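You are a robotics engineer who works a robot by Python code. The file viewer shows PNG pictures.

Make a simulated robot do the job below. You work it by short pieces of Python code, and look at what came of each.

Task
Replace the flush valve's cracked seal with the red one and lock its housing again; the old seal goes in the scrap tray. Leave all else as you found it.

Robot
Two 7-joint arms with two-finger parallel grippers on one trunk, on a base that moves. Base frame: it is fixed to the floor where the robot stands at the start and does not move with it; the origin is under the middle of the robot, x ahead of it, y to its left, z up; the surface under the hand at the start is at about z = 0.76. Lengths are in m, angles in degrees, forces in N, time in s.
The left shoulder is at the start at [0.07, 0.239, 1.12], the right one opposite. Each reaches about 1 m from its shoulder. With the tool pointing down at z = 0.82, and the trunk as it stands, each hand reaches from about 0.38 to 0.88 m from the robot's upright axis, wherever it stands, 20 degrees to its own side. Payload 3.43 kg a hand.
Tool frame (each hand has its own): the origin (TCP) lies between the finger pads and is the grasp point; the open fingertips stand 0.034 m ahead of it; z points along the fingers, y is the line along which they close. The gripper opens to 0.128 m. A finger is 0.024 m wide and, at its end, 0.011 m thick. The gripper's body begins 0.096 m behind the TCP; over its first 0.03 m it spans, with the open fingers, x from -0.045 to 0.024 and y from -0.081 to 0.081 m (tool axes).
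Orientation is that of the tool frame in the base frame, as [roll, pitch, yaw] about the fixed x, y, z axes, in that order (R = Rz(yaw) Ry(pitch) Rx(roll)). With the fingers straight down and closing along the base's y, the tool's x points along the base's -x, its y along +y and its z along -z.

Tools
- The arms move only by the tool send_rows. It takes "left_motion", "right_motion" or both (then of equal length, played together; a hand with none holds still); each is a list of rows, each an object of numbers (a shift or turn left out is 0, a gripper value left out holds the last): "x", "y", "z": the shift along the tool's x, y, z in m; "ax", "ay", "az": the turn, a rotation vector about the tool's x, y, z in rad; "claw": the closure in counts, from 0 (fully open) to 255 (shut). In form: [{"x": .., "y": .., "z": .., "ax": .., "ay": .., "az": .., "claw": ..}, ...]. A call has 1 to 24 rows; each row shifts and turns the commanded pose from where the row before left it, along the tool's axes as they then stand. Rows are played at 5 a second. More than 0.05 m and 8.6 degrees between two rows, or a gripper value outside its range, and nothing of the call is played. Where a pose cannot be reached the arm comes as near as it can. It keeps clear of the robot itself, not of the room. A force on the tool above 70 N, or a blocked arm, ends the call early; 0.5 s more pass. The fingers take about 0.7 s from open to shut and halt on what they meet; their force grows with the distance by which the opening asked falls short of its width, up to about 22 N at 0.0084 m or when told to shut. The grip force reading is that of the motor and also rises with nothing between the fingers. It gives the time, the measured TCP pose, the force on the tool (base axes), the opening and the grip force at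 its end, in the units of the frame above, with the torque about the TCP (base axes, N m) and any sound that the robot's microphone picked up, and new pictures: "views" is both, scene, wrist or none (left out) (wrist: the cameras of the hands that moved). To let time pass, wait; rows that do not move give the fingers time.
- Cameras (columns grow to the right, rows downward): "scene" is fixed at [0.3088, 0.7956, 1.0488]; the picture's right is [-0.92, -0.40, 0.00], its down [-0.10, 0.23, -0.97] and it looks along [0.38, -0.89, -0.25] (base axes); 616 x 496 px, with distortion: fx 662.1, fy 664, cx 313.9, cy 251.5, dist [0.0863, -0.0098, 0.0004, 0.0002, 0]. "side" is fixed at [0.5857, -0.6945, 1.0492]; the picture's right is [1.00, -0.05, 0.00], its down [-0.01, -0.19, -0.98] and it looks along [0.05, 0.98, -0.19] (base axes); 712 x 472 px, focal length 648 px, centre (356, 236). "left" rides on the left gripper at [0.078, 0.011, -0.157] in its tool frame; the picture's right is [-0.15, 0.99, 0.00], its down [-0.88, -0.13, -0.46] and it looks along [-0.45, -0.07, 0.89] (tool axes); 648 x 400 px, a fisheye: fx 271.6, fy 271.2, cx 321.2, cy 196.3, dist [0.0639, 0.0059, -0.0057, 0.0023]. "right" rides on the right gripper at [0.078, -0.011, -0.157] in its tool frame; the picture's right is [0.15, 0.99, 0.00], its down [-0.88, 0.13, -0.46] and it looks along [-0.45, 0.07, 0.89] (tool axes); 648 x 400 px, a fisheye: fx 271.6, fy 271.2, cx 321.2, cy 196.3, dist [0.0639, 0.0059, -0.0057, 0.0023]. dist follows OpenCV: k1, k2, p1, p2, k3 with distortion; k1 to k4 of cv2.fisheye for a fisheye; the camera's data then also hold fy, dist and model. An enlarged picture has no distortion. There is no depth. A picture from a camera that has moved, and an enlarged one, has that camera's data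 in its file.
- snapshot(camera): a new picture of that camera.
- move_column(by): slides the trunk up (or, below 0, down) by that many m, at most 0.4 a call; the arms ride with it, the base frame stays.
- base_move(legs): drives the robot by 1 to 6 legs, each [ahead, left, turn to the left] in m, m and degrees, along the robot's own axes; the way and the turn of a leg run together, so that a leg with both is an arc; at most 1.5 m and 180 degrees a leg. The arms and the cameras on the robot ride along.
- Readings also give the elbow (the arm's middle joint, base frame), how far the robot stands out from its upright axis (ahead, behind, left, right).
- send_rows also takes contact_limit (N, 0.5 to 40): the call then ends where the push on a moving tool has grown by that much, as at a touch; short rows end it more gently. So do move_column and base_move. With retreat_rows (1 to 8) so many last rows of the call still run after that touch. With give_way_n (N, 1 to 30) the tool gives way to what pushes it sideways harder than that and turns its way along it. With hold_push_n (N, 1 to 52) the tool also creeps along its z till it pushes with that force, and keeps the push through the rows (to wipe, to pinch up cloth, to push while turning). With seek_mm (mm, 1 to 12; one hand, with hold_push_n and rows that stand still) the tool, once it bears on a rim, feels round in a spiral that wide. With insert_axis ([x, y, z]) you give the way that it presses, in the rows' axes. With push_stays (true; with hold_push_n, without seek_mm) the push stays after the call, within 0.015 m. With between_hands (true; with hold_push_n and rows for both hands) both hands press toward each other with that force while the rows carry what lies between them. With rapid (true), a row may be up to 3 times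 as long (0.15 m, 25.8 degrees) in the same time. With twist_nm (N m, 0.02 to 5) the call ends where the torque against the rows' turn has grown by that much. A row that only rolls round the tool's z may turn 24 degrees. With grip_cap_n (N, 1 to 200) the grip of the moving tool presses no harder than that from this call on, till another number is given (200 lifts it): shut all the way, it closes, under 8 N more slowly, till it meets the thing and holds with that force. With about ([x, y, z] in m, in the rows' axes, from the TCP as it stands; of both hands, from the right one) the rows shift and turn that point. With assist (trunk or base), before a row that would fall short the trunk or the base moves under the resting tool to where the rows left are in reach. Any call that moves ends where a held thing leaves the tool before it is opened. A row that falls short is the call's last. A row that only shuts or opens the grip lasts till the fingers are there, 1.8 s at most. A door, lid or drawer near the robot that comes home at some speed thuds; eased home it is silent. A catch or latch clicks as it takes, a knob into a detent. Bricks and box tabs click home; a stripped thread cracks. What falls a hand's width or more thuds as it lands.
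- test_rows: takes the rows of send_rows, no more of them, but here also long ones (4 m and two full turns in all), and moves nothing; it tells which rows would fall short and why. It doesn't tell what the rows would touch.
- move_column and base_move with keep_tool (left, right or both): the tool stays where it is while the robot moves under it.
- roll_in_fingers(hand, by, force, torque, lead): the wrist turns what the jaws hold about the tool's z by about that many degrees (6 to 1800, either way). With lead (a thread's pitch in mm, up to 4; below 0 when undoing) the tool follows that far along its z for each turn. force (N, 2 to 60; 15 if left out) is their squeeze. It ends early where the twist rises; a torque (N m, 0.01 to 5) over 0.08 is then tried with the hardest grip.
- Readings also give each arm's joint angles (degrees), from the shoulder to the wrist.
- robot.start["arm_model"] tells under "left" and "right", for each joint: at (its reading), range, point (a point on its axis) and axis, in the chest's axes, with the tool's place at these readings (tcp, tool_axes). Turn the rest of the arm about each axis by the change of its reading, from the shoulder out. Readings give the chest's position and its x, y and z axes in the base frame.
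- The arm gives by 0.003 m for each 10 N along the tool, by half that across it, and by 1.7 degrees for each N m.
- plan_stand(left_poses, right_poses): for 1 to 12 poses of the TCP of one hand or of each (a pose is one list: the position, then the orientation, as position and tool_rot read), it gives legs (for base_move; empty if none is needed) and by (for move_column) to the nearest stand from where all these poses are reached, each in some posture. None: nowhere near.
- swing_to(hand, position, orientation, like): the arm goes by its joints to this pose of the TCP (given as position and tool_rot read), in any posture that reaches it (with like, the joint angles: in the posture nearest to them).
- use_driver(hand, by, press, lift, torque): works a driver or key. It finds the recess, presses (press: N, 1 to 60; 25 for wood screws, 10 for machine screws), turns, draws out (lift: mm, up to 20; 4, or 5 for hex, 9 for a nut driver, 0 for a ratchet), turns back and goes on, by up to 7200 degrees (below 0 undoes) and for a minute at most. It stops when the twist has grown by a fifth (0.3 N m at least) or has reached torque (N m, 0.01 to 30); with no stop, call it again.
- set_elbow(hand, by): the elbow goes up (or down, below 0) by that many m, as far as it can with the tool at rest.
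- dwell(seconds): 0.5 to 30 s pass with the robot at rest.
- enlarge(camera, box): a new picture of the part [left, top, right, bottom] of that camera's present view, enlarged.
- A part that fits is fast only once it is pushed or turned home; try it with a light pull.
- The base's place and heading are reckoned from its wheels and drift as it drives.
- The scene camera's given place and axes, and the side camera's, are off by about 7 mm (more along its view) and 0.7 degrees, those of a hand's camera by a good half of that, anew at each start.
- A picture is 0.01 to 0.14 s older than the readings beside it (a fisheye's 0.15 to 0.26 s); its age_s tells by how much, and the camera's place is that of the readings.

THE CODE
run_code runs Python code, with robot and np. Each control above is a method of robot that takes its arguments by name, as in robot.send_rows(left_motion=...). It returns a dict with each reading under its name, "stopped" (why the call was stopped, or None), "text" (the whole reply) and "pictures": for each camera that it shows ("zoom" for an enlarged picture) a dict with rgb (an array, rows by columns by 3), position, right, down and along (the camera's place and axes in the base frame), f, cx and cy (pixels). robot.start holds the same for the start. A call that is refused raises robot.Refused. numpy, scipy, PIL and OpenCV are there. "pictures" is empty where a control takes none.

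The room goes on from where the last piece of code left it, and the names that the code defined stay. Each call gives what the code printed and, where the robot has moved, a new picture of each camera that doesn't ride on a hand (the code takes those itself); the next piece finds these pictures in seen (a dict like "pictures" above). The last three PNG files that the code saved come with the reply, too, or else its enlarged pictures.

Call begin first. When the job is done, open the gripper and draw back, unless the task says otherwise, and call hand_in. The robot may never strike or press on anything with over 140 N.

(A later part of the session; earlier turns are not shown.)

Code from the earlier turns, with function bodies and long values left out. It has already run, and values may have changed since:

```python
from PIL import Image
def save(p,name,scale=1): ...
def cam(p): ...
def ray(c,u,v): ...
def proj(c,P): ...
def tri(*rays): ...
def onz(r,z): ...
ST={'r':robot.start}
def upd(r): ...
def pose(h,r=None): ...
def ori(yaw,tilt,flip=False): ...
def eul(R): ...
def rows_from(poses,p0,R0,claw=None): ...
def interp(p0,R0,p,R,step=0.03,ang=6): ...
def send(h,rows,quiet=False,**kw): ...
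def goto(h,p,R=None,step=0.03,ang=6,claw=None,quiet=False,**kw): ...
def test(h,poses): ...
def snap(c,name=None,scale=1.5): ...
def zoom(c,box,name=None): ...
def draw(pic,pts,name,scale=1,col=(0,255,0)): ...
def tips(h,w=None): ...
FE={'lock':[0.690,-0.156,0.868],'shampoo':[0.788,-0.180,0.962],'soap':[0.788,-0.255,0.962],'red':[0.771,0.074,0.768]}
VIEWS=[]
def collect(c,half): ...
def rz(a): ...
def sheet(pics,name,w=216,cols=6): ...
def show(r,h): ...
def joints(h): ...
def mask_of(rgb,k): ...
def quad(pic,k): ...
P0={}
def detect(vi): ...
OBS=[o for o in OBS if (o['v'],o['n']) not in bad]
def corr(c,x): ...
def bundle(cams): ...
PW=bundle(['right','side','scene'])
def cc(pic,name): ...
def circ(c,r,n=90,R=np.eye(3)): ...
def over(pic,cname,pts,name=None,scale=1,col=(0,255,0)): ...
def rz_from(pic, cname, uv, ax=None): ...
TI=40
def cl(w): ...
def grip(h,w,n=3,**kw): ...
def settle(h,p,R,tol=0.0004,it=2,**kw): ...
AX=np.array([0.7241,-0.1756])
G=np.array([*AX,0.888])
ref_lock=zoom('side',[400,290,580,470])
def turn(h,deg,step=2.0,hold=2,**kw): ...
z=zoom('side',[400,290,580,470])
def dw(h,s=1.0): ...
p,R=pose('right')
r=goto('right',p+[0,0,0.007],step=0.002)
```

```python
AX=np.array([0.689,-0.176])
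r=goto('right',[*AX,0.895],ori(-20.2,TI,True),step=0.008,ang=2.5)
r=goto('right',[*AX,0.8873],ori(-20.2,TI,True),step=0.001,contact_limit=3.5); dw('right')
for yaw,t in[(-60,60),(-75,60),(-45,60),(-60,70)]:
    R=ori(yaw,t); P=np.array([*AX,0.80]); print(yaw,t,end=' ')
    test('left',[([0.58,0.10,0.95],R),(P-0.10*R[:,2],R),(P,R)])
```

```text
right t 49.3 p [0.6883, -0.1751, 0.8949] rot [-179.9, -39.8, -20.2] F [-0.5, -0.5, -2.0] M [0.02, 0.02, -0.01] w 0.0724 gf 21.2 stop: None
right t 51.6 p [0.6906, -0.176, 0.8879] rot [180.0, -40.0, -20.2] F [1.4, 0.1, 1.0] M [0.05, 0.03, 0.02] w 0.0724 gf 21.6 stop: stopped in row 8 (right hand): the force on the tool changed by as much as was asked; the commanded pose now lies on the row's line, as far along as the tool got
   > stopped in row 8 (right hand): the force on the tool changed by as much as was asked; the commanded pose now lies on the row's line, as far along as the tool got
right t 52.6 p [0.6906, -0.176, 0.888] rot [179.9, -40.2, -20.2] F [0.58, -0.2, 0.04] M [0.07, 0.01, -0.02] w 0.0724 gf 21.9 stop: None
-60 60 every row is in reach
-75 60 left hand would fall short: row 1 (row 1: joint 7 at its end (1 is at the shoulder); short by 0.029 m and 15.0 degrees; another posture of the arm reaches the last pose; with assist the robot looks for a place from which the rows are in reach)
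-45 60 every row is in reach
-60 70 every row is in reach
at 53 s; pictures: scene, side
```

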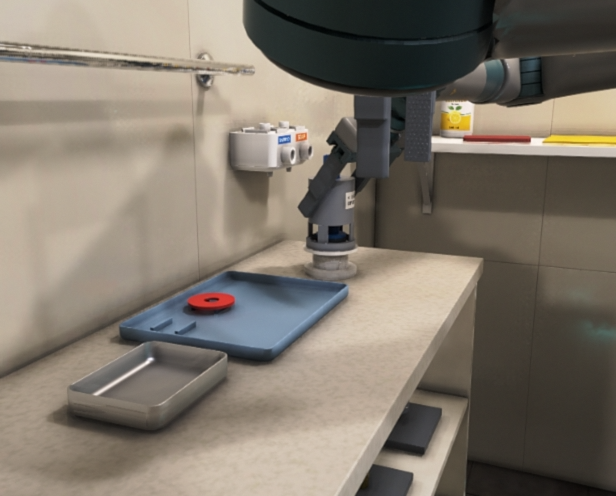

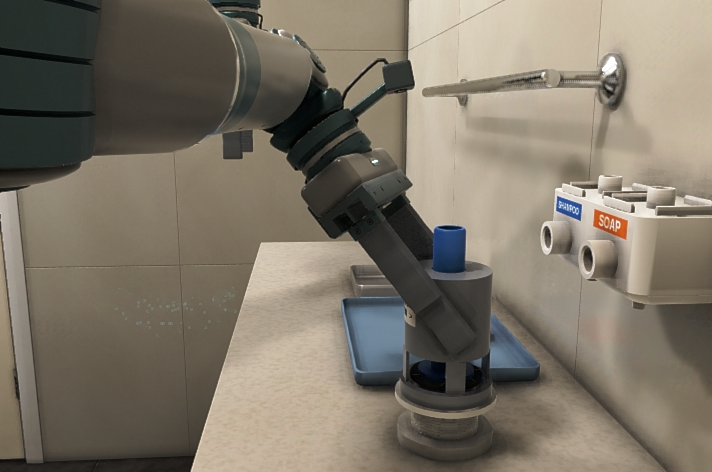

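```python
del FE['lock']
FE['shampoo']=list((PW['shampoo0']+PW['shampoo2'])/2); FE['soap']=list((PW['soap0']+PW['soap2'])/2); FE['red']=list(PW['red0'])
for k in PW: P0[k]=PW[k].copy()
n0=len(VIEWS)
for p,R in [([0.62,0.12,0.95],ori(-15,40)),([0.63,0.06,0.92],ori(-40,55)),([0.62,-0.02,0.89],ori(-55,60))]:
    r=goto('left',p,R); joints('left'); r=upd(robot.dwell(seconds=0.5)); collect('left',42)
ims=[]
for vi in range(n0,len(VIEWS)): detect(vi)
sheet(ims,'a.png',w=260,cols=5)
save(VIEWS[-1]['full'],'b.png',1.5)
```

```text
left t 55.1 p [0.6186, 0.1182, 0.9527] rot [-180.0, 40.2, 164.9] F [0.1, -1.0, 0.6] M [-0.03, 0.02, -0.02] w 0.128 gf 0.0 stop: None
left [81.7, 39.5, -77.0, 127.5, -128.6, 86.4, -110.1] elbow [0.4196, 0.488, 1.0771]
left t 57.3 p [0.6322, 0.0601, 0.92] rot [-179.9, 54.9, 140.2] F [0.6, 0.3, -0.5] M [0.0, 0.01, -0.01] w 0.128 gf 0.0 stop: None
left [72.6, 43.3, -78.7, 125.5, -140.4, 56.3, -129.4] elbow [0.3921, 0.5084, 1.0275]
left t 59.0 p [0.6182, -0.0206, 0.8893] rot [179.9, 59.6, 124.9] F [-0.1, 0.6, 0.0] M [-0.02, -0.05, 0.01] w 0.128 gf 0.0 stop: None
left [69.6, 37.2, -82.2, 119.3, -140.5, 41.9, -140.0] elbow [0.4094, 0.4723, 0.9976]
at 59 s; pictures: scene, side, a.png, b.png
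```

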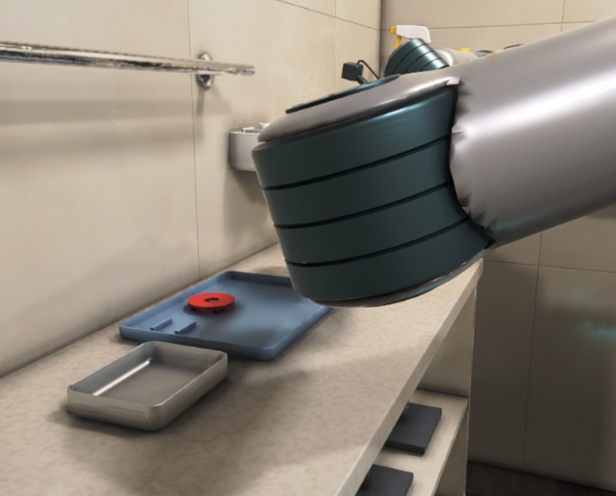

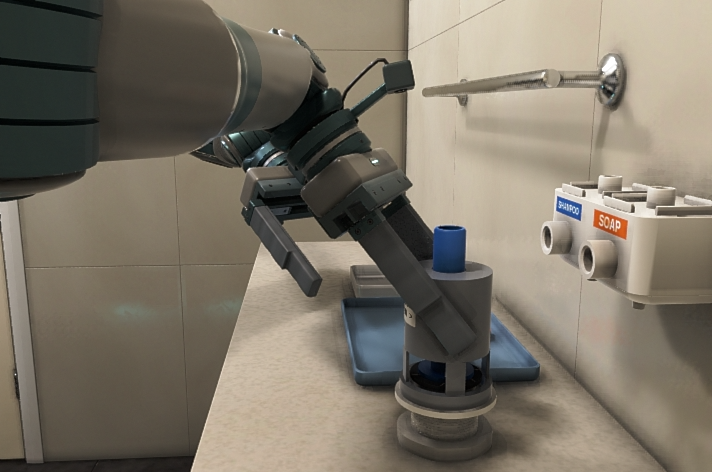

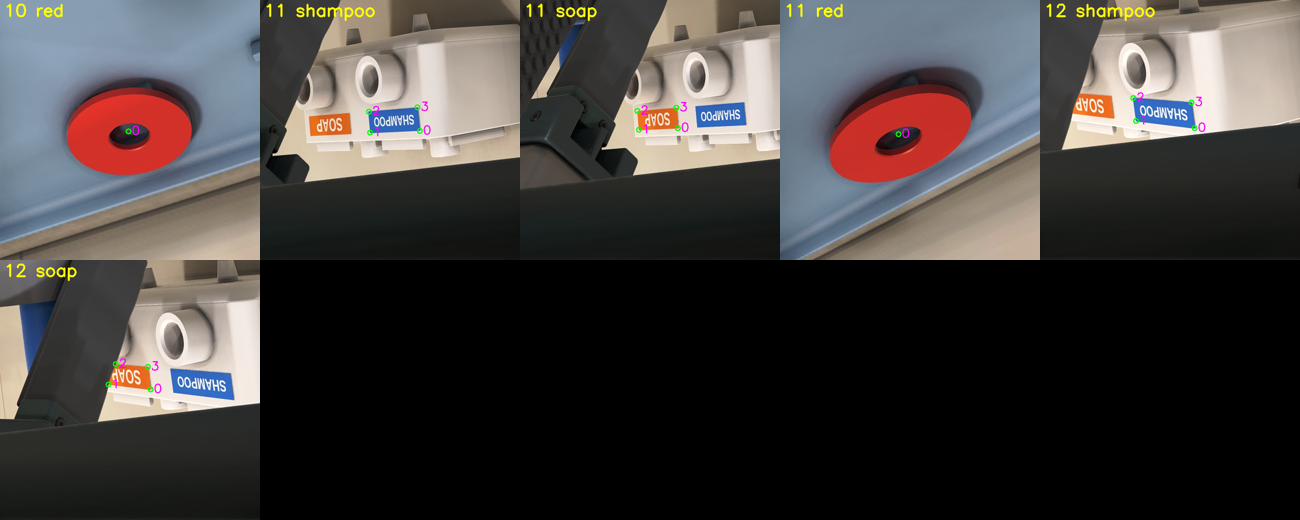

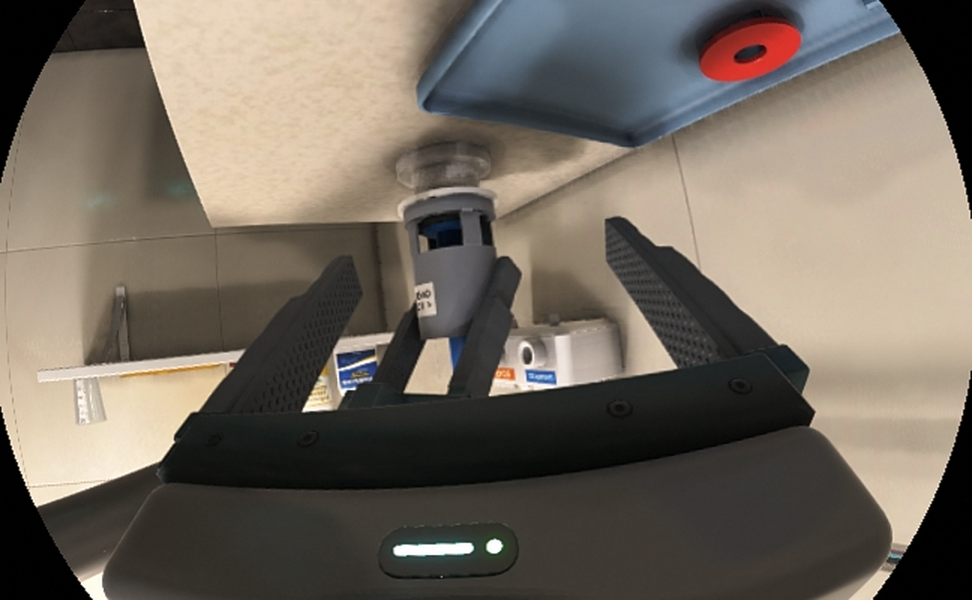

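```python
OBS=[o for o in OBS if (o['v'],o['n']) not in {(12,'soap1'),(12,'soap2')}]
OBS.append(dict(v=12,cam='left',c=cam(VIEWS[12]['full']),n='red0',uv=np.array([751.5/1.5,50.5/1.5])))
PW=bundle(['right','left','side','scene'])
def valve_model(ax,dz=0,n=36): return [circ([*ax,z+dz],r,n) for r,z in[(0.0135,0.950),(0.0362,0.916),(0.0362,0.847),(0.0395,0.818),(0.0438,0.806),(0.0415,0.775)]]
AX=np.array([0.6906,-0.176])
z=zoom('left',[245,80,350,185]); 
im=over(z,'left',valve_model(AX),None,1.4); Image.fromarray(im[::-1,::-1]).save('a.png')
z=zoom('side',[370,340,520,472]); over(z,'side',valve_model(AX),'b.png',1.5)
```

```text
right [-3.3467 -1.6979 -1.5217] [ 0.115  -0.1339  0.1453] +- [0.5476 0.8719 1.2561]
left [0.9066 3.5334 0.1865] [-0.0789  0.1373  0.2075] +- [1.636  2.0678 1.3764]
side [-1.9714  2.0923 -6.4502] [-0.0628  0.2927 -0.1289] +- [2.6489 1.937  2.7569]
scene [ 0.2492 -0.8764  1.5226] [ 0.5105  0.4197 -0.2101] +- [4.0357 3.8099 4.4423]
lock0 [ 0.6932 -0.1568  0.8962] [0.8922 0.3688 0.7337]
lock1 [ 0.6942 -0.1954  0.8961] [0.913  0.4144 0.7153]
lock2 [ 0.6942 -0.1955  0.8714] [0.9388 0.4136 0.7467]
lock3 [ 0.6933 -0.1568  0.8714] [0.9084 0.3704 0.7621]
red0 [0.7644 0.0672 0.7743] [1.1056 0.9094 1.2447]
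shampoo0 [ 0.7812 -0.172   0.9762] [1.0577 0.5476 0.7058]
shampoo1 [ 0.7824 -0.2216  0.9762] [1.0868 0.62   0.6964]
shampoo2 [ 0.7824 -0.2216  0.9635] [1.0848 0.6039 0.6902]
shampoo3 [ 0.7812 -0.172   0.9635] [1.0549 0.5273 0.6997]
soap0 [ 0.7828 -0.2434  0.9762] [1.1133 0.6782 0.7028]
soap1 [ 0.7842 -0.293   0.9761] [1.1746 0.8478 0.7313]
soap2 [ 0.7842 -0.293   0.9634] [1.1726 0.8296 0.7279]
soap3 [ 0.7828 -0.2433  0.9636] [1.111  0.6605 0.6972]
tube [ 0.7248 -0.1751  0.9499] [1.2808 1.0414 0.9963]
0 [ 0.1711 -0.3823  0.3329] [0.1042 0.0537 0.0303]
1 [-0.5981 -0.1079 -0.0535] [ 0.0121 -0.068  -0.0176]
2 [0.3314 0.1042 0.0126] [-0.0234  0.0814 -0.0029]
3 [0.1291 0.1287 0.0899] [-0.0172  0.0061  0.0065]
4 [-0.1414  0.5505 -0.7359] [-0.0667 -0.063  -0.0121]
5 [-0.1259 -0.1451  0.0603] [ 0.0266 -0.0231 -0.0022]
6 [-0.2965  0.005  -0.2294] [-0.005  -0.0224 -0.0091]
7 [ 0.3491 -0.051   0.1925] [0.0008 0.0382 0.0131]
10 [-0.0115 -0.0912 -0.0251] [ 0.0198 -0.0025 -0.0001]
11 [-0.0033 -0.2172  0.1194] [ 0.0543  0.0035 -0.0043]
12 [ 0.0237  0.4761 -0.0897] [-0.1742  0.0028  0.0099]
rms 0.27191909928461316 []
at 59 s; pictures: a.png, b.png
```

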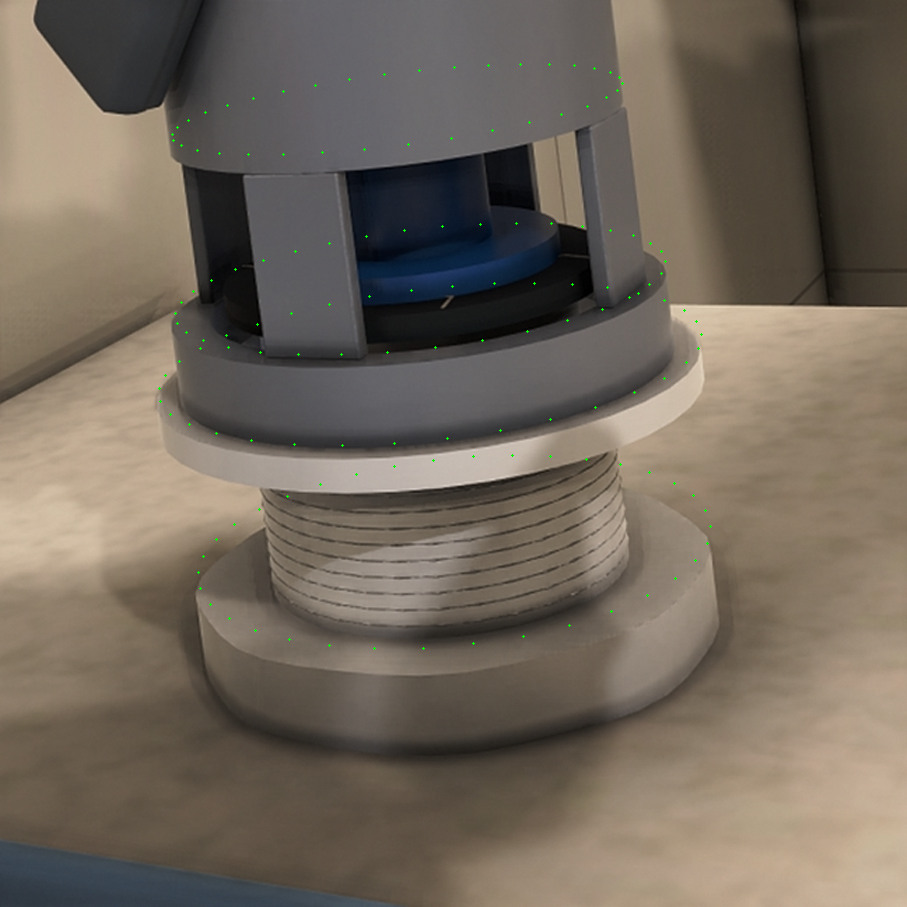

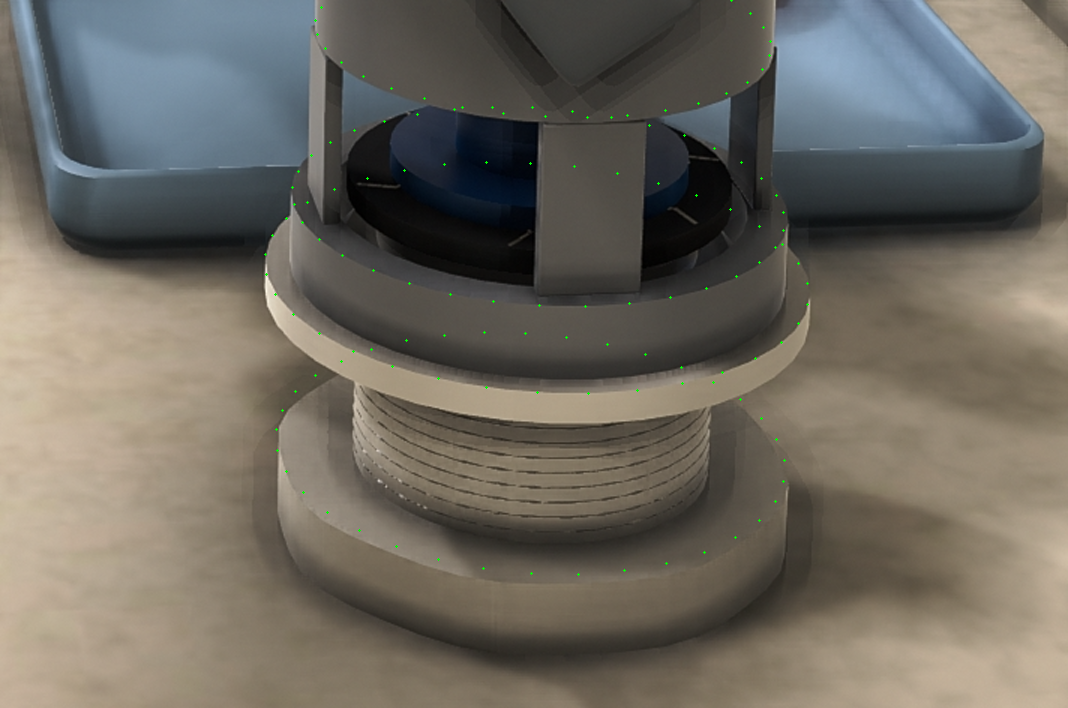

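```python
RL=ori(-55,60); HL=np.array([*AX,0.802])-0.018*RL[:,2]
r=goto('left',HL-0.08*RL[:,2],RL,step=0.015,contact_limit=6); joints('left')
r=goto('left',HL-0.03*RL[:,2],RL,step=0.012,contact_limit=5); joints('left')
p=snap('left'); im=over(p,'left',valve_model(AX)+[tips('left')],None,1.6); Image.fromarray(im[::-1,::-1]).save('a.png')
snap('right','b.png')
```

```text
left t 64.0 p [0.6422, -0.1078, 0.8504] rot [-179.7, 60.0, 125.3] F [0.2, -0.2, -0.2] M [0.02, -0.01, 0.01] w 0.128 gf 0.0 stop: None
left [65.8, 24.8, -82.3, 108.6, -146.8, 42.4, -138.7] elbow [0.4386, 0.3902, 0.9585]
left t 66.7 p [0.6654, -0.1408, 0.827] rot [179.9, 60.5, 124.6] F [-0.1, 0.1, 0.0] M [0.01, -0.02, -0.03] w 0.128 gf 0.1 stop: None
left [65.1, 19.6, -83.5, 99.8, -147.1, 38.2, -140.8] elbow [0.4465, 0.3521, 0.9496]
at 67 s; pictures: scene, side, a.png, b.png
```

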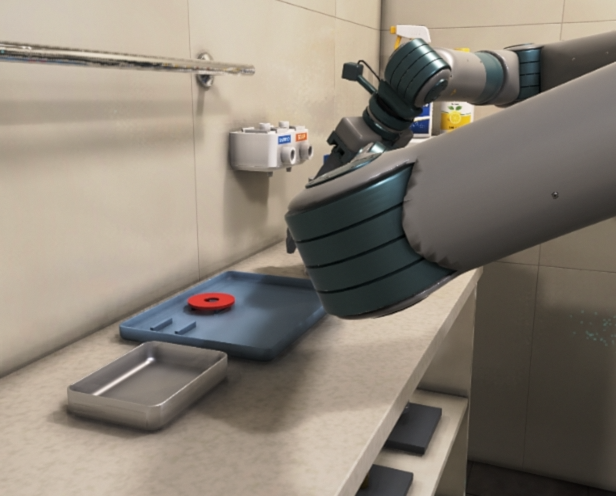

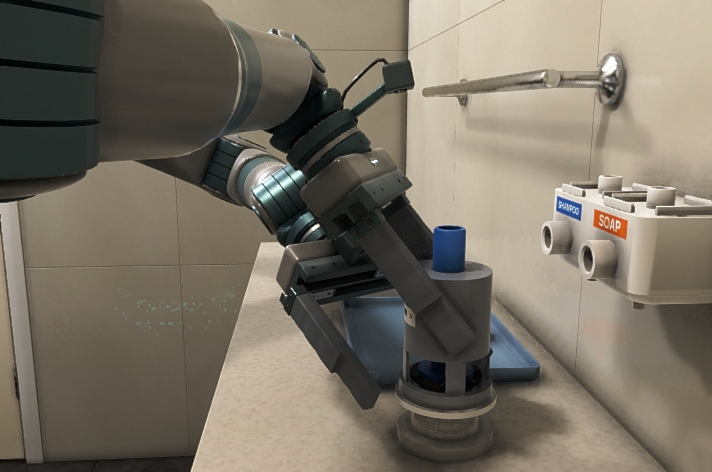

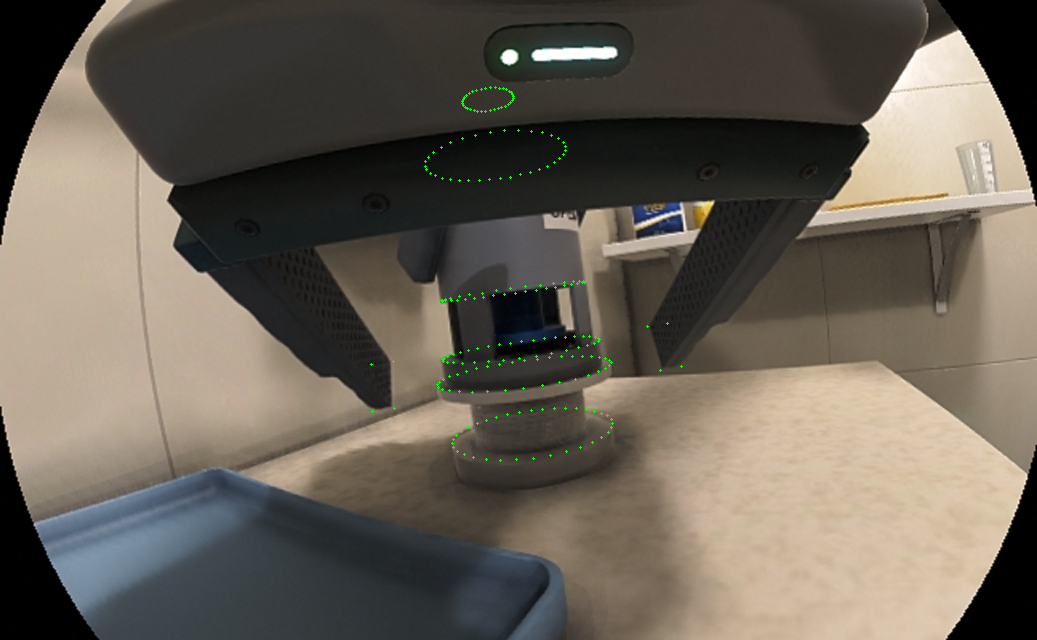

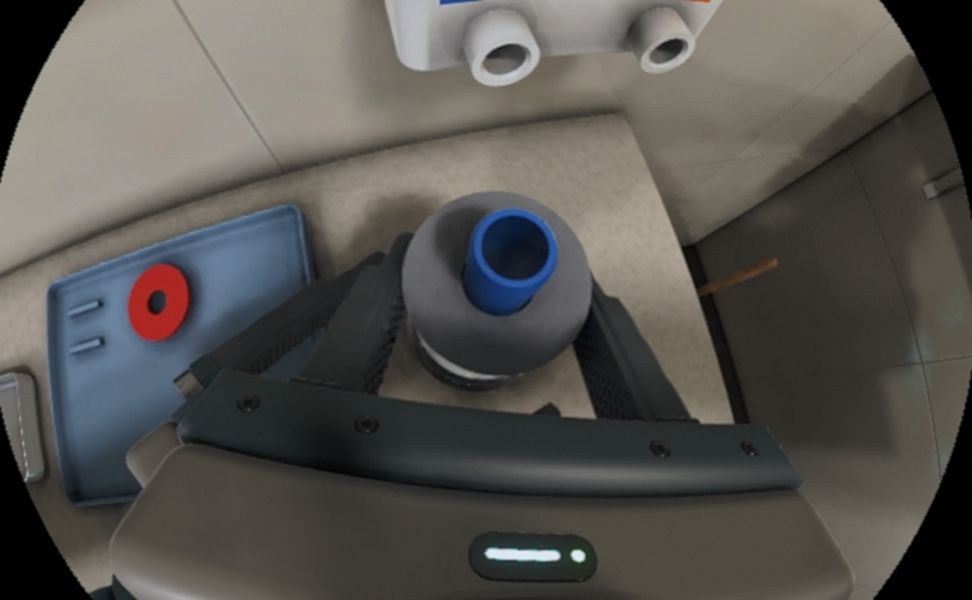

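```python
r=goto('left',HL,RL,step=0.008,contact_limit=4); joints('left')
r=settle('left',HL,RL)
r=grip('left',0.098)
p=zoom('left',[200,90,440,290]); im=over(p,'left',valve_model(AX)[3:]+[tips('left')],None,1.5); Image.fromarray(im[::-1,::-1]).save('a.png')
show(ST['r'],'right')
```

```text
left t 68.6 p [0.6814, -0.1631, 0.8107] rot [179.8, 60.0, 125.1] F [-1.1, -0.2, 0.1] M [0.01, -0.03, -0.03] w 0.128 gf 0.0 stop: None
left [65.0, 15.8, -84.2, 93.8, -146.9, 36.6, -141.5] elbow [0.4537, 0.3219, 0.9445]
left t 70.8 p [0.6792, -0.162, 0.8122] rot [-179.9, 59.9, 125.1] F [-0.25, 0.12, 0.02] M [-0.04, -0.01, 0.0] w 0.128 gf 0.0 stop: None
left t 71.9 p [0.6791, -0.162, 0.812] rot [-179.9, 59.8, 125.1] F [0.03, 0.3, -0.04] M [-0.02, -0.04, -0.02] w 0.0981 gf 0.1 stop: None
right t 71.9 p [0.6895, -0.1754, 0.888] rot [180.0, -40.2, -20.2] F [0.17, 0.28, -2.28] M [0.06, 0.03, -0.01] w 0.0724 gf 21.2 stop: None
at 72 s; pictures: scene, side, a.png
```

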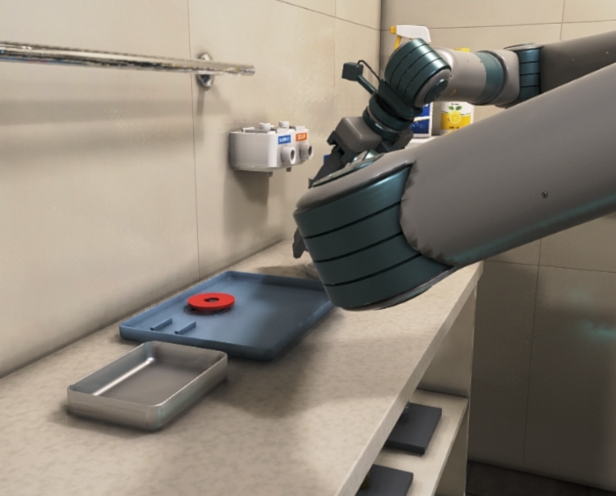

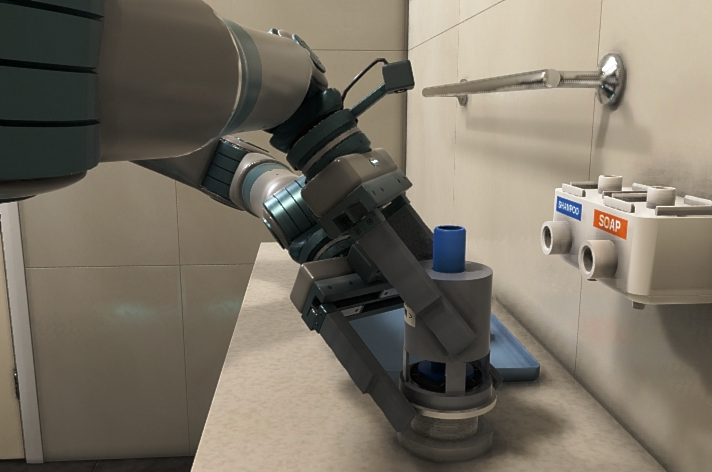

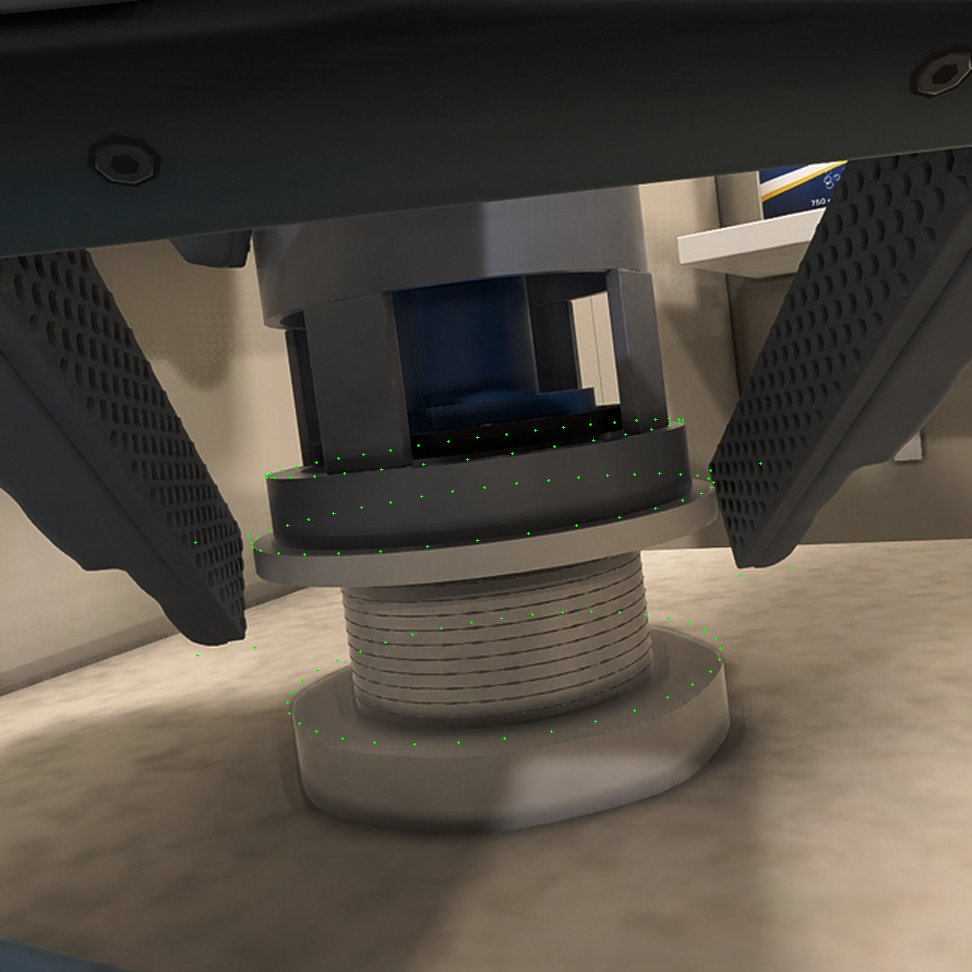

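```python
def rel(h,d,n=1,hold=3,**kw):
    p0,R0=pose(h); v=R0.T@np.array(d,float)/n
    return send(h,[dict(x=float(v[0]),y=float(v[1]),z=float(v[2]))]*n+[{}]*hold,**kw)
r=rel('left',0.004*RL[:,2],2,contact_limit=4)
for i in range(4):
    r=upd(robot.dwell(seconds=0.6)); fz=r['right_mean force'][2]; print(fz)
    if fz>-0.3: break
    r=rel('right',[0,0,-0.0005])
r=send('left',[{'claw':255}]+[{}]*6,grip_cap_n=7); show(r,'right')
print(pose('left')[1].T@np.array(r['left_mean force']))
```

```text
left t 73.1 p [0.6823, -0.1652, 0.8108] rot [-179.9, 59.8, 125.1] F [-0.46, 0.05, 0.02] M [0.01, -0.01, -0.01] w 0.0981 gf 0.0 stop: None
-2.44
right t 74.6 p [0.6895, -0.1754, 0.888] rot [180.0, -40.2, -20.2] F [0.59, 0.07, 0.08] M [-0.01, 0.06, 0.0] w 0.0724 gf 21.5 stop: None
0.65
left t 77.6 p [0.6821, -0.1663, 0.8114] rot [-179.7, 59.8, 125.5] F [0.42, 0.32, -0.14] M [0.05, 0.01, -0.01] w 0.0861 gf 6.5 stop: None
right t 77.6 p [0.689, -0.1756, 0.888] rot [179.9, -40.0, -20.1] F [-0.05, -0.22, 1.24] M [-0.02, 0.06, -0.01] w 0.0724 gf 21.9 stop: None
[0.1294 0.528  0.0533]
at 78 s; pictures: scene, side
```

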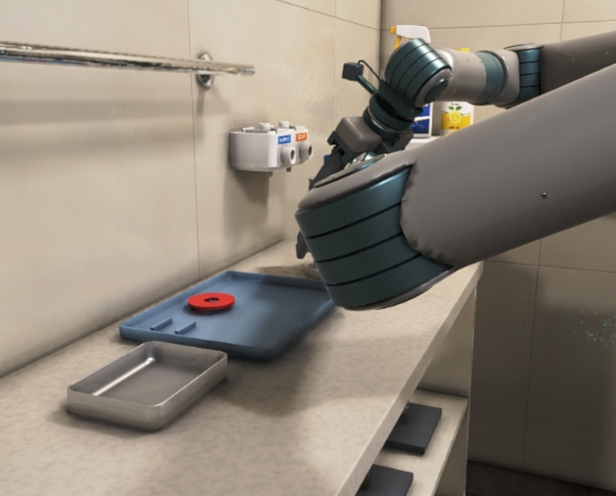

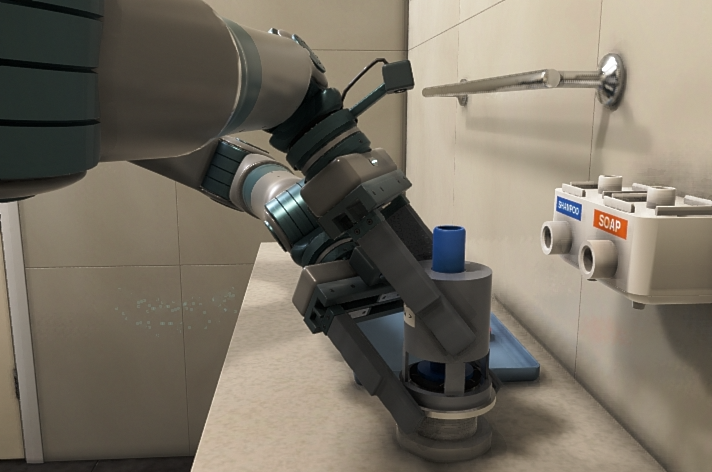

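```python
r=send('left',[{'claw':255}]+[{}]*3,grip_cap_n=200)
ref2=zoom('left',[230,110,410,290])
def both(r=None):
    r=r or ST['r']
    for h in('right','left'): print('  ',h[0],r[h+'_position'],r[h+'_tool_rot'],'F',r.get(h+'_mean force',r[h+'_force']),'M',r[h+'_moment'],r[h+'_grip_width'])
for i in range(4):
    r=turn('right',4,step=1.0,twist_nm=0.7)
    print('     L',r['left_force'],r['left_moment'],r['left_grip_width'])
    if r['stopped']: break
z=zoom('left',[230,110,410,290])
Image.fromarray(np.hstack([ref2['rgb'][::-1,::-1],z['rgb'][::-1,::-1]]).astype(np.uint8)).save('a.png')
```

```text
left t 78.5 p [0.6821, -0.1663, 0.8114] rot [-179.7, 59.8, 125.5] F [0.74, 1.07, 0.01] M [-0.1, -0.01, -0.02] w 0.0862 gf 22.3 stop: None
right t 80.6 p [0.6894, -0.1776, 0.8883] rot [-179.9, -40.1, -17.2] F [1.35, 1.42, 1.2] M [0.04, -0.04, -0.49] w 0.0724 gf 21.6 stop: None
     L [-2.2, -1.1, -0.6] [0.1, -0.06, 0.46] 0.0862
right t 82.2 p [0.6894, -0.1775, 0.8884] rot [-179.9, -40.1, -13.6] F [0.9, 0.92, 1.26] M [0.07, -0.02, -0.51] w 0.0724 gf 21.2 stop: None
     L [-0.7, -1.5, 0.0] [0.1, -0.03, 0.47] 0.0862
right t 83.4 p [0.6894, -0.1781, 0.8885] rot [-180.0, -40.1, -9.0] F [0.95, -0.28, 1.7] M [-0.01, 0.0, -0.41] w 0.0724 gf 21.8 stop: None
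     L [0.0, -0.1, 0.0] [0.02, -0.03, 0.41] 0.0862
right t 84.8 p [0.6893, -0.1782, 0.8886] rot [180.0, -39.9, -5.1] F [0.38, -0.74, 1.36] M [-0.03, 0.02, -0.35] w 0.0724 gf 21.7 stop: None
     L [-1.1, 1.0, -0.4] [0.0, -0.03, 0.33] 0.0862
at 85 s; pictures: scene, side, a.png
```

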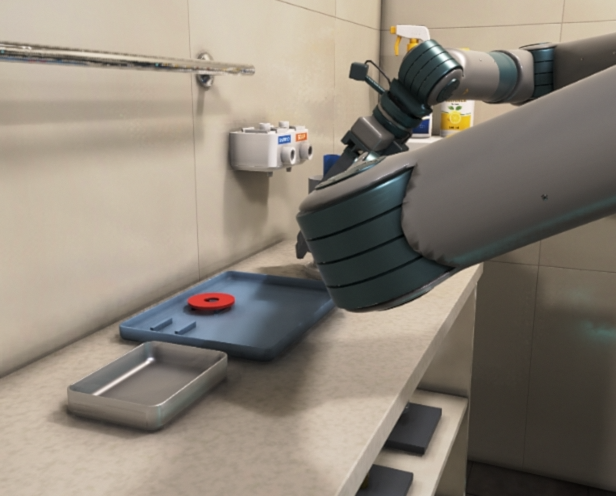

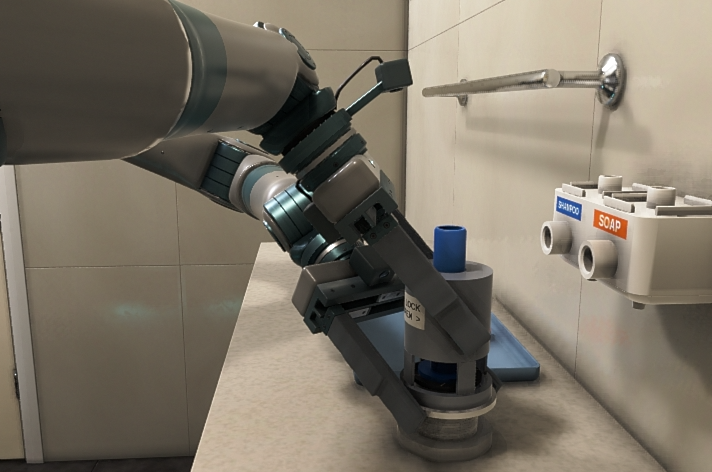

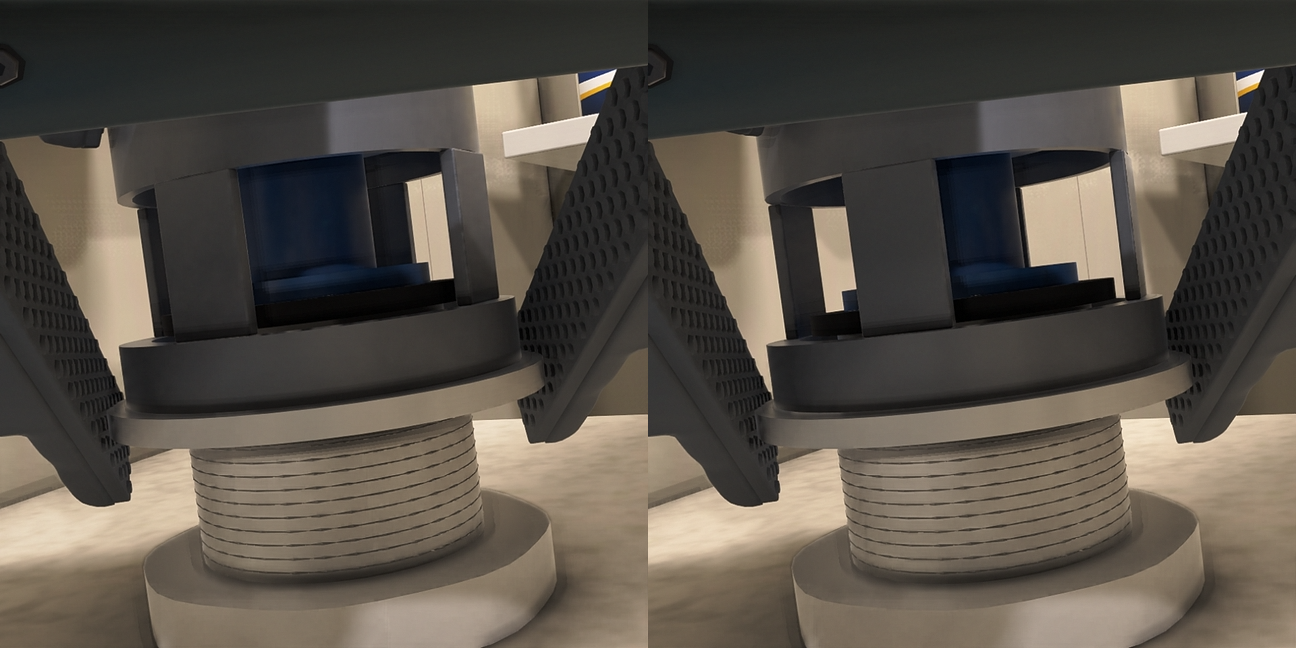

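```python
LOG=[]
for i in range(9):
    r=turn('right',3,step=1.0,twist_nm=0.4)
    print('     L',r['left_force'],r['left_moment'],r['left_grip_width'])
    LOG.append((r['right_tool_rot'][2],r['right_moment'][2]))
    if r['stopped'] or r['right_moment'][2]<-0.55: break
z=zoom('left',[230,110,410,290])
Image.fromarray(np.hstack([ref2['rgb'][::-1,::-1],z['rgb'][::-1,::-1]]).astype(np.uint8)).save('a.png')
```

```text
right t 85.8 p [0.6895, -0.1781, 0.8887] rot [179.9, -40.0, -1.8] F [-0.31, -1.44, 1.67] M [-0.05, -0.03, -0.28] w 0.0724 gf 21.3 stop: None
     L [0.7, 1.6, 0.0] [-0.02, 0.08, 0.29] 0.0862
right t 86.9 p [0.689, -0.1785, 0.8887] rot [179.9, -40.1, 1.4] F [-0.24, -0.8, 1.18] M [-0.03, -0.04, -0.18] w 0.0724 gf 21.8 stop: None
     L [-0.3, 0.6, 0.0] [0.01, 0.02, 0.24] 0.0862
right t 88.0 p [0.6893, -0.1782, 0.8888] rot [179.9, -40.0, 4.4] F [-1.08, -1.64, 1.02] M [-0.07, -0.05, -0.12] w 0.0724 gf 21.4 stop: None
     L [0.4, 2.2, 0.6] [-0.02, 0.09, 0.17] 0.0862
right t 89.1 p [0.6895, -0.1771, 0.8894] rot [179.9, -39.9, 7.4] F [-0.19, -0.86, 1.43] M [-0.02, 0.03, -0.08] w 0.0724 gf 21.2 stop: None
     L [1.2, 0.4, 0.3] [-0.04, 0.05, 0.13] 0.0862
right t 90.2 p [0.6897, -0.1766, 0.8895] rot [179.9, -39.9, 10.6] F [-0.82, -1.01, 0.79] M [-0.02, -0.01, -0.05] w 0.0724 gf 21.5 stop: None
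     L [1.9, 1.7, -1.3] [-0.12, 0.07, 0.03] 0.0862
right t 91.3 p [0.6894, -0.1773, 0.8894] rot [180.0, -40.1, 13.4] F [-0.6, -0.58, 1.13] M [0.03, 0.0, -0.04] w 0.0724 gf 21.7 stop: None
     L [1.6, 0.7, 0.6] [0.01, 0.07, 0.07] 0.0862
right t 92.4 p [0.689, -0.177, 0.8895] rot [179.9, -40.0, 16.5] F [-0.03, -1.86, 1.89] M [-0.02, -0.03, -0.06] w 0.0724 gf 21.6 stop: None
     L [-0.4, 1.8, -0.7] [-0.05, 0.0, 0.08] 0.0862
right t 93.5 p [0.6895, -0.1769, 0.8896] rot [179.8, -40.0, 19.4] F [-0.17, -1.05, 1.92] M [-0.02, 0.02, -0.09] w 0.0724 gf 21.3 stop: None
     L [0.1, 1.1, -1.2] [-0.03, 0.05, 0.1] 0.0862
right t 94.6 p [0.6895, -0.177, 0.8897] rot [179.7, -40.0, 22.5] F [-0.72, -0.75, 1.45] M [0.16, 0.1, -0.07] w 0.0724 gf 21.6 stop: None
     L [0.3, -0.1, -0.4] [-0.08, -0.05, 0.09] 0.0862
at 95 s; pictures: scene, side, a.png
```

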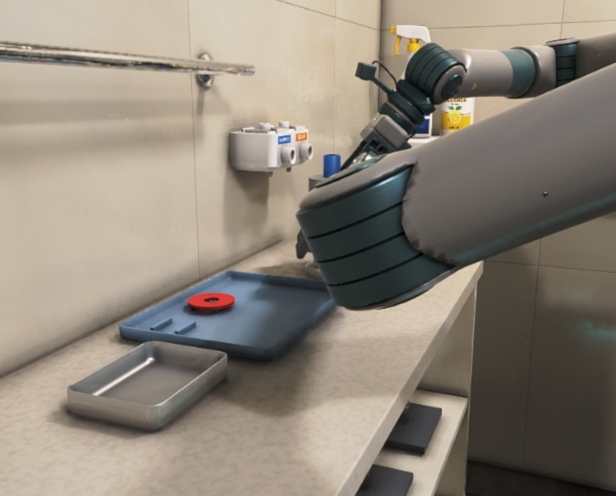

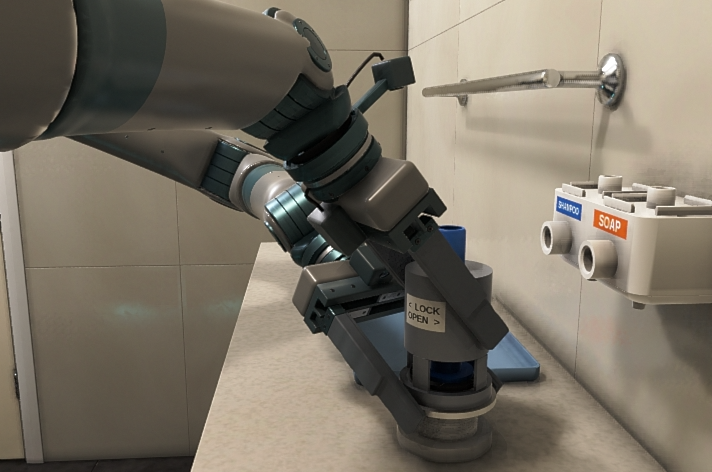

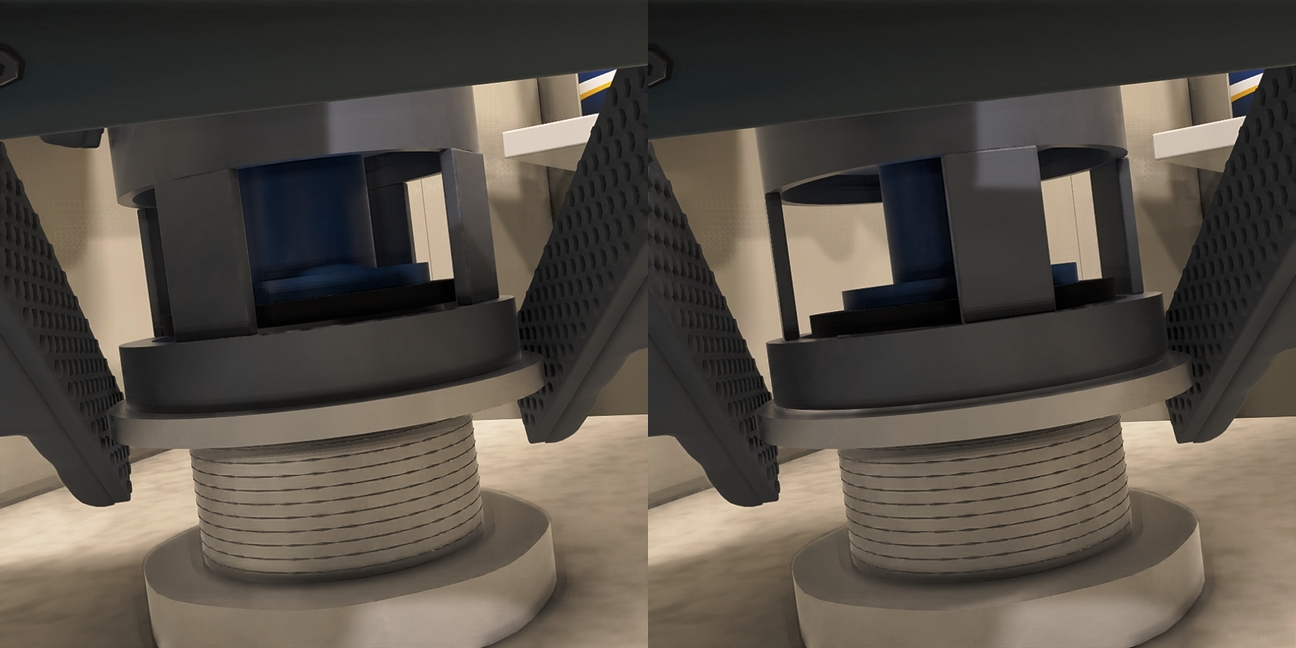

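```python
pre=ST['r']
r=rel('right',[0,0,0.004],8,hold=3,contact_limit=5); both()
z=zoom('left',[230,110,410,290])
Image.fromarray(np.hstack([ref2['rgb'][::-1,::-1],z['rgb'][::-1,::-1]]).astype(np.uint8)).save('a.png')
```

```text
right t 97.0 p [0.6895, -0.1772, 0.89] rot [179.7, -40.1, 22.6] F [-1.86, 0.96, -5.99] M [0.17, 0.02, -0.03] w 0.0724 gf 21.7 stop: None
   r [0.6895, -0.1772, 0.89] [179.7, -40.1, 22.6] F [-1.86, 0.96, -5.99] M [0.17, 0.02, -0.03] 0.0724
   l [0.6812, -0.1656, 0.8121] [-179.6, 60.0, 125.7] F [1.7, -1.62, 2.99] M [-0.11, 0.12, 0.02] 0.0862
at 97 s; pictures: scene, side, a.png
```

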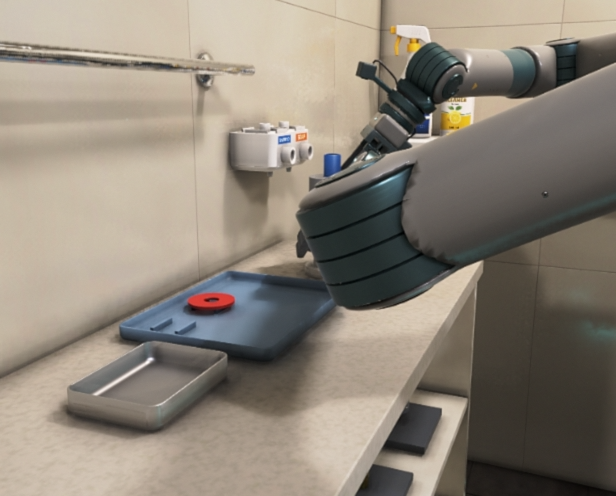

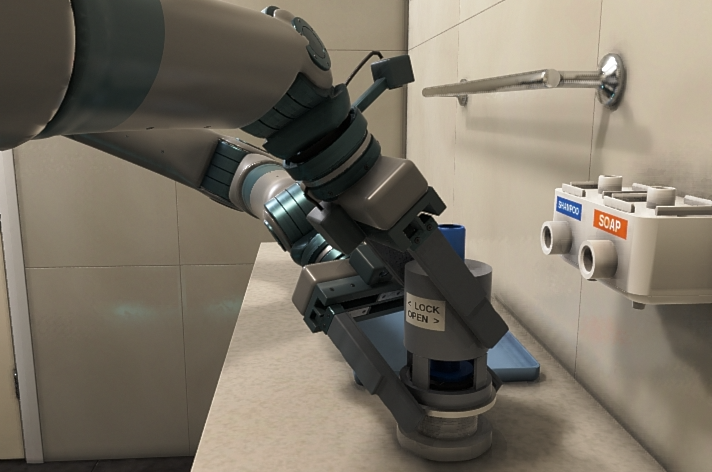

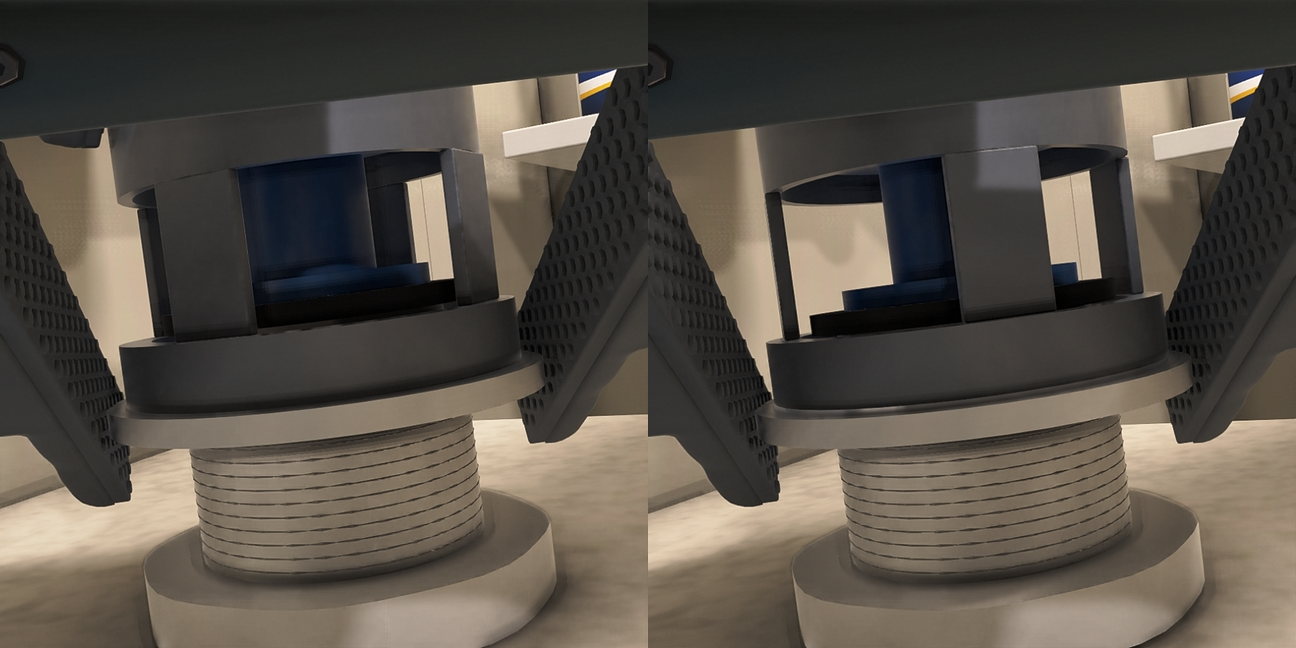

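```python
r=rel('right',[0,0,-0.0022],3); both()
p,R=pose('right')
test('right',[(p,ori(45,TI,True)),(p,ori(72,TI,True))])
for i in range(7):
    r=turn('right',3,step=1.0,twist_nm=0.4)
    print('     L',r['left_force'],r['left_moment'],r['left_grip_width'])
    LOG.append((r['right_tool_rot'][2],r['right_moment'][2]))
    if r['stopped'] or r['right_moment'][2]<-0.45: break
joints('right')
z=zoom('left',[230,110,410,290])
Image.fromarray(np.hstack([ref2['rgb'][::-1,::-1],z['rgb'][::-1,::-1]]).astype(np.uint8)).save('a.png')
```

```text
right t 98.3 p [0.689, -0.1771, 0.8892] rot [179.6, -40.1, 22.7] F [-2.41, -0.04, -4.46] M [0.12, -0.06, -0.05] w 0.0724 gf 21.6 stop: None
   r [0.689, -0.1771, 0.8892] [179.6, -40.1, 22.7] F [-2.41, -0.04, -4.46] M [0.12, -0.06, -0.05] 0.0724
   l [0.6807, -0.1658, 0.8118] [-179.5, 60.0, 125.7] F [1.73, 0.08, 2.06] M [-0.21, 0.16, 0.03] 0.0862
every row is in reach
right t 99.4 p [0.6889, -0.1772, 0.8891] rot [179.8, -40.2, 25.5] F [-1.24, -1.42, -3.37] M [-0.03, -0.01, -0.03] w 0.0724 gf 21.7 stop: None
     L [0.9, 0.0, -0.4] [-0.09, 0.1, 0.07] 0.0862
right t 100.5 p [0.6889, -0.1772, 0.8892] rot [179.7, -40.0, 28.7] F [-1.02, -1.2, -3.24] M [-0.03, -0.04, -0.09] w 0.0724 gf 21.3 stop: None
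     L [1.5, 1.9, -0.1] [-0.07, 0.12, 0.08] 0.0862
right t 101.8 p [0.6892, -0.1768, 0.889] rot [179.5, -40.0, 31.8] F [-1.39, -1.95, -2.34] M [0.08, 0.02, -0.06] w 0.0724 gf 21.5 stop: None
     L [1.3, 1.7, 0.0] [-0.2, 0.06, 0.05] 0.0862
right t 102.9 p [0.6889, -0.1772, 0.8892] rot [179.8, -40.1, 34.7] F [-0.57, -1.39, -2.28] M [-0.02, -0.02, -0.02] w 0.0724 gf 21.2 stop: None
     L [0.6, 1.1, 0.1] [-0.1, 0.08, 0.05] 0.0862
right t 104.1 p [0.6893, -0.1773, 0.8894] rot [179.7, -40.1, 37.5] F [-1.84, -0.92, -2.91] M [-0.09, 0.0, -0.05] w 0.0724 gf 21.7 stop: None
     L [1.6, 1.7, 0.8] [-0.09, 0.14, 0.07] 0.0862
right t 105.2 p [0.6889, -0.1775, 0.889] rot [179.7, -40.0, 40.4] F [-1.13, -1.31, -1.31] M [0.01, 0.05, -0.01] w 0.0724 gf 21.2 stop: None
     L [1.3, 2.0, 0.0] [-0.02, 0.12, 0.07] 0.0862
right t 106.3 p [0.689, -0.1774, 0.889] rot [179.7, -40.1, 43.4] F [-0.86, -1.36, -0.38] M [0.03, -0.02, -0.05] w 0.0724 gf 21.9 stop: None
     L [1.4, 1.1, 0.0] [-0.1, 0.11, 0.08] 0.0862
right [83.2, 50.2, -89.0, 108.0, -108.6, 48.8, 19.8] elbow [0.3659, -0.5467, 1.0894]
at 106 s; pictures: scene, side, a.png
```

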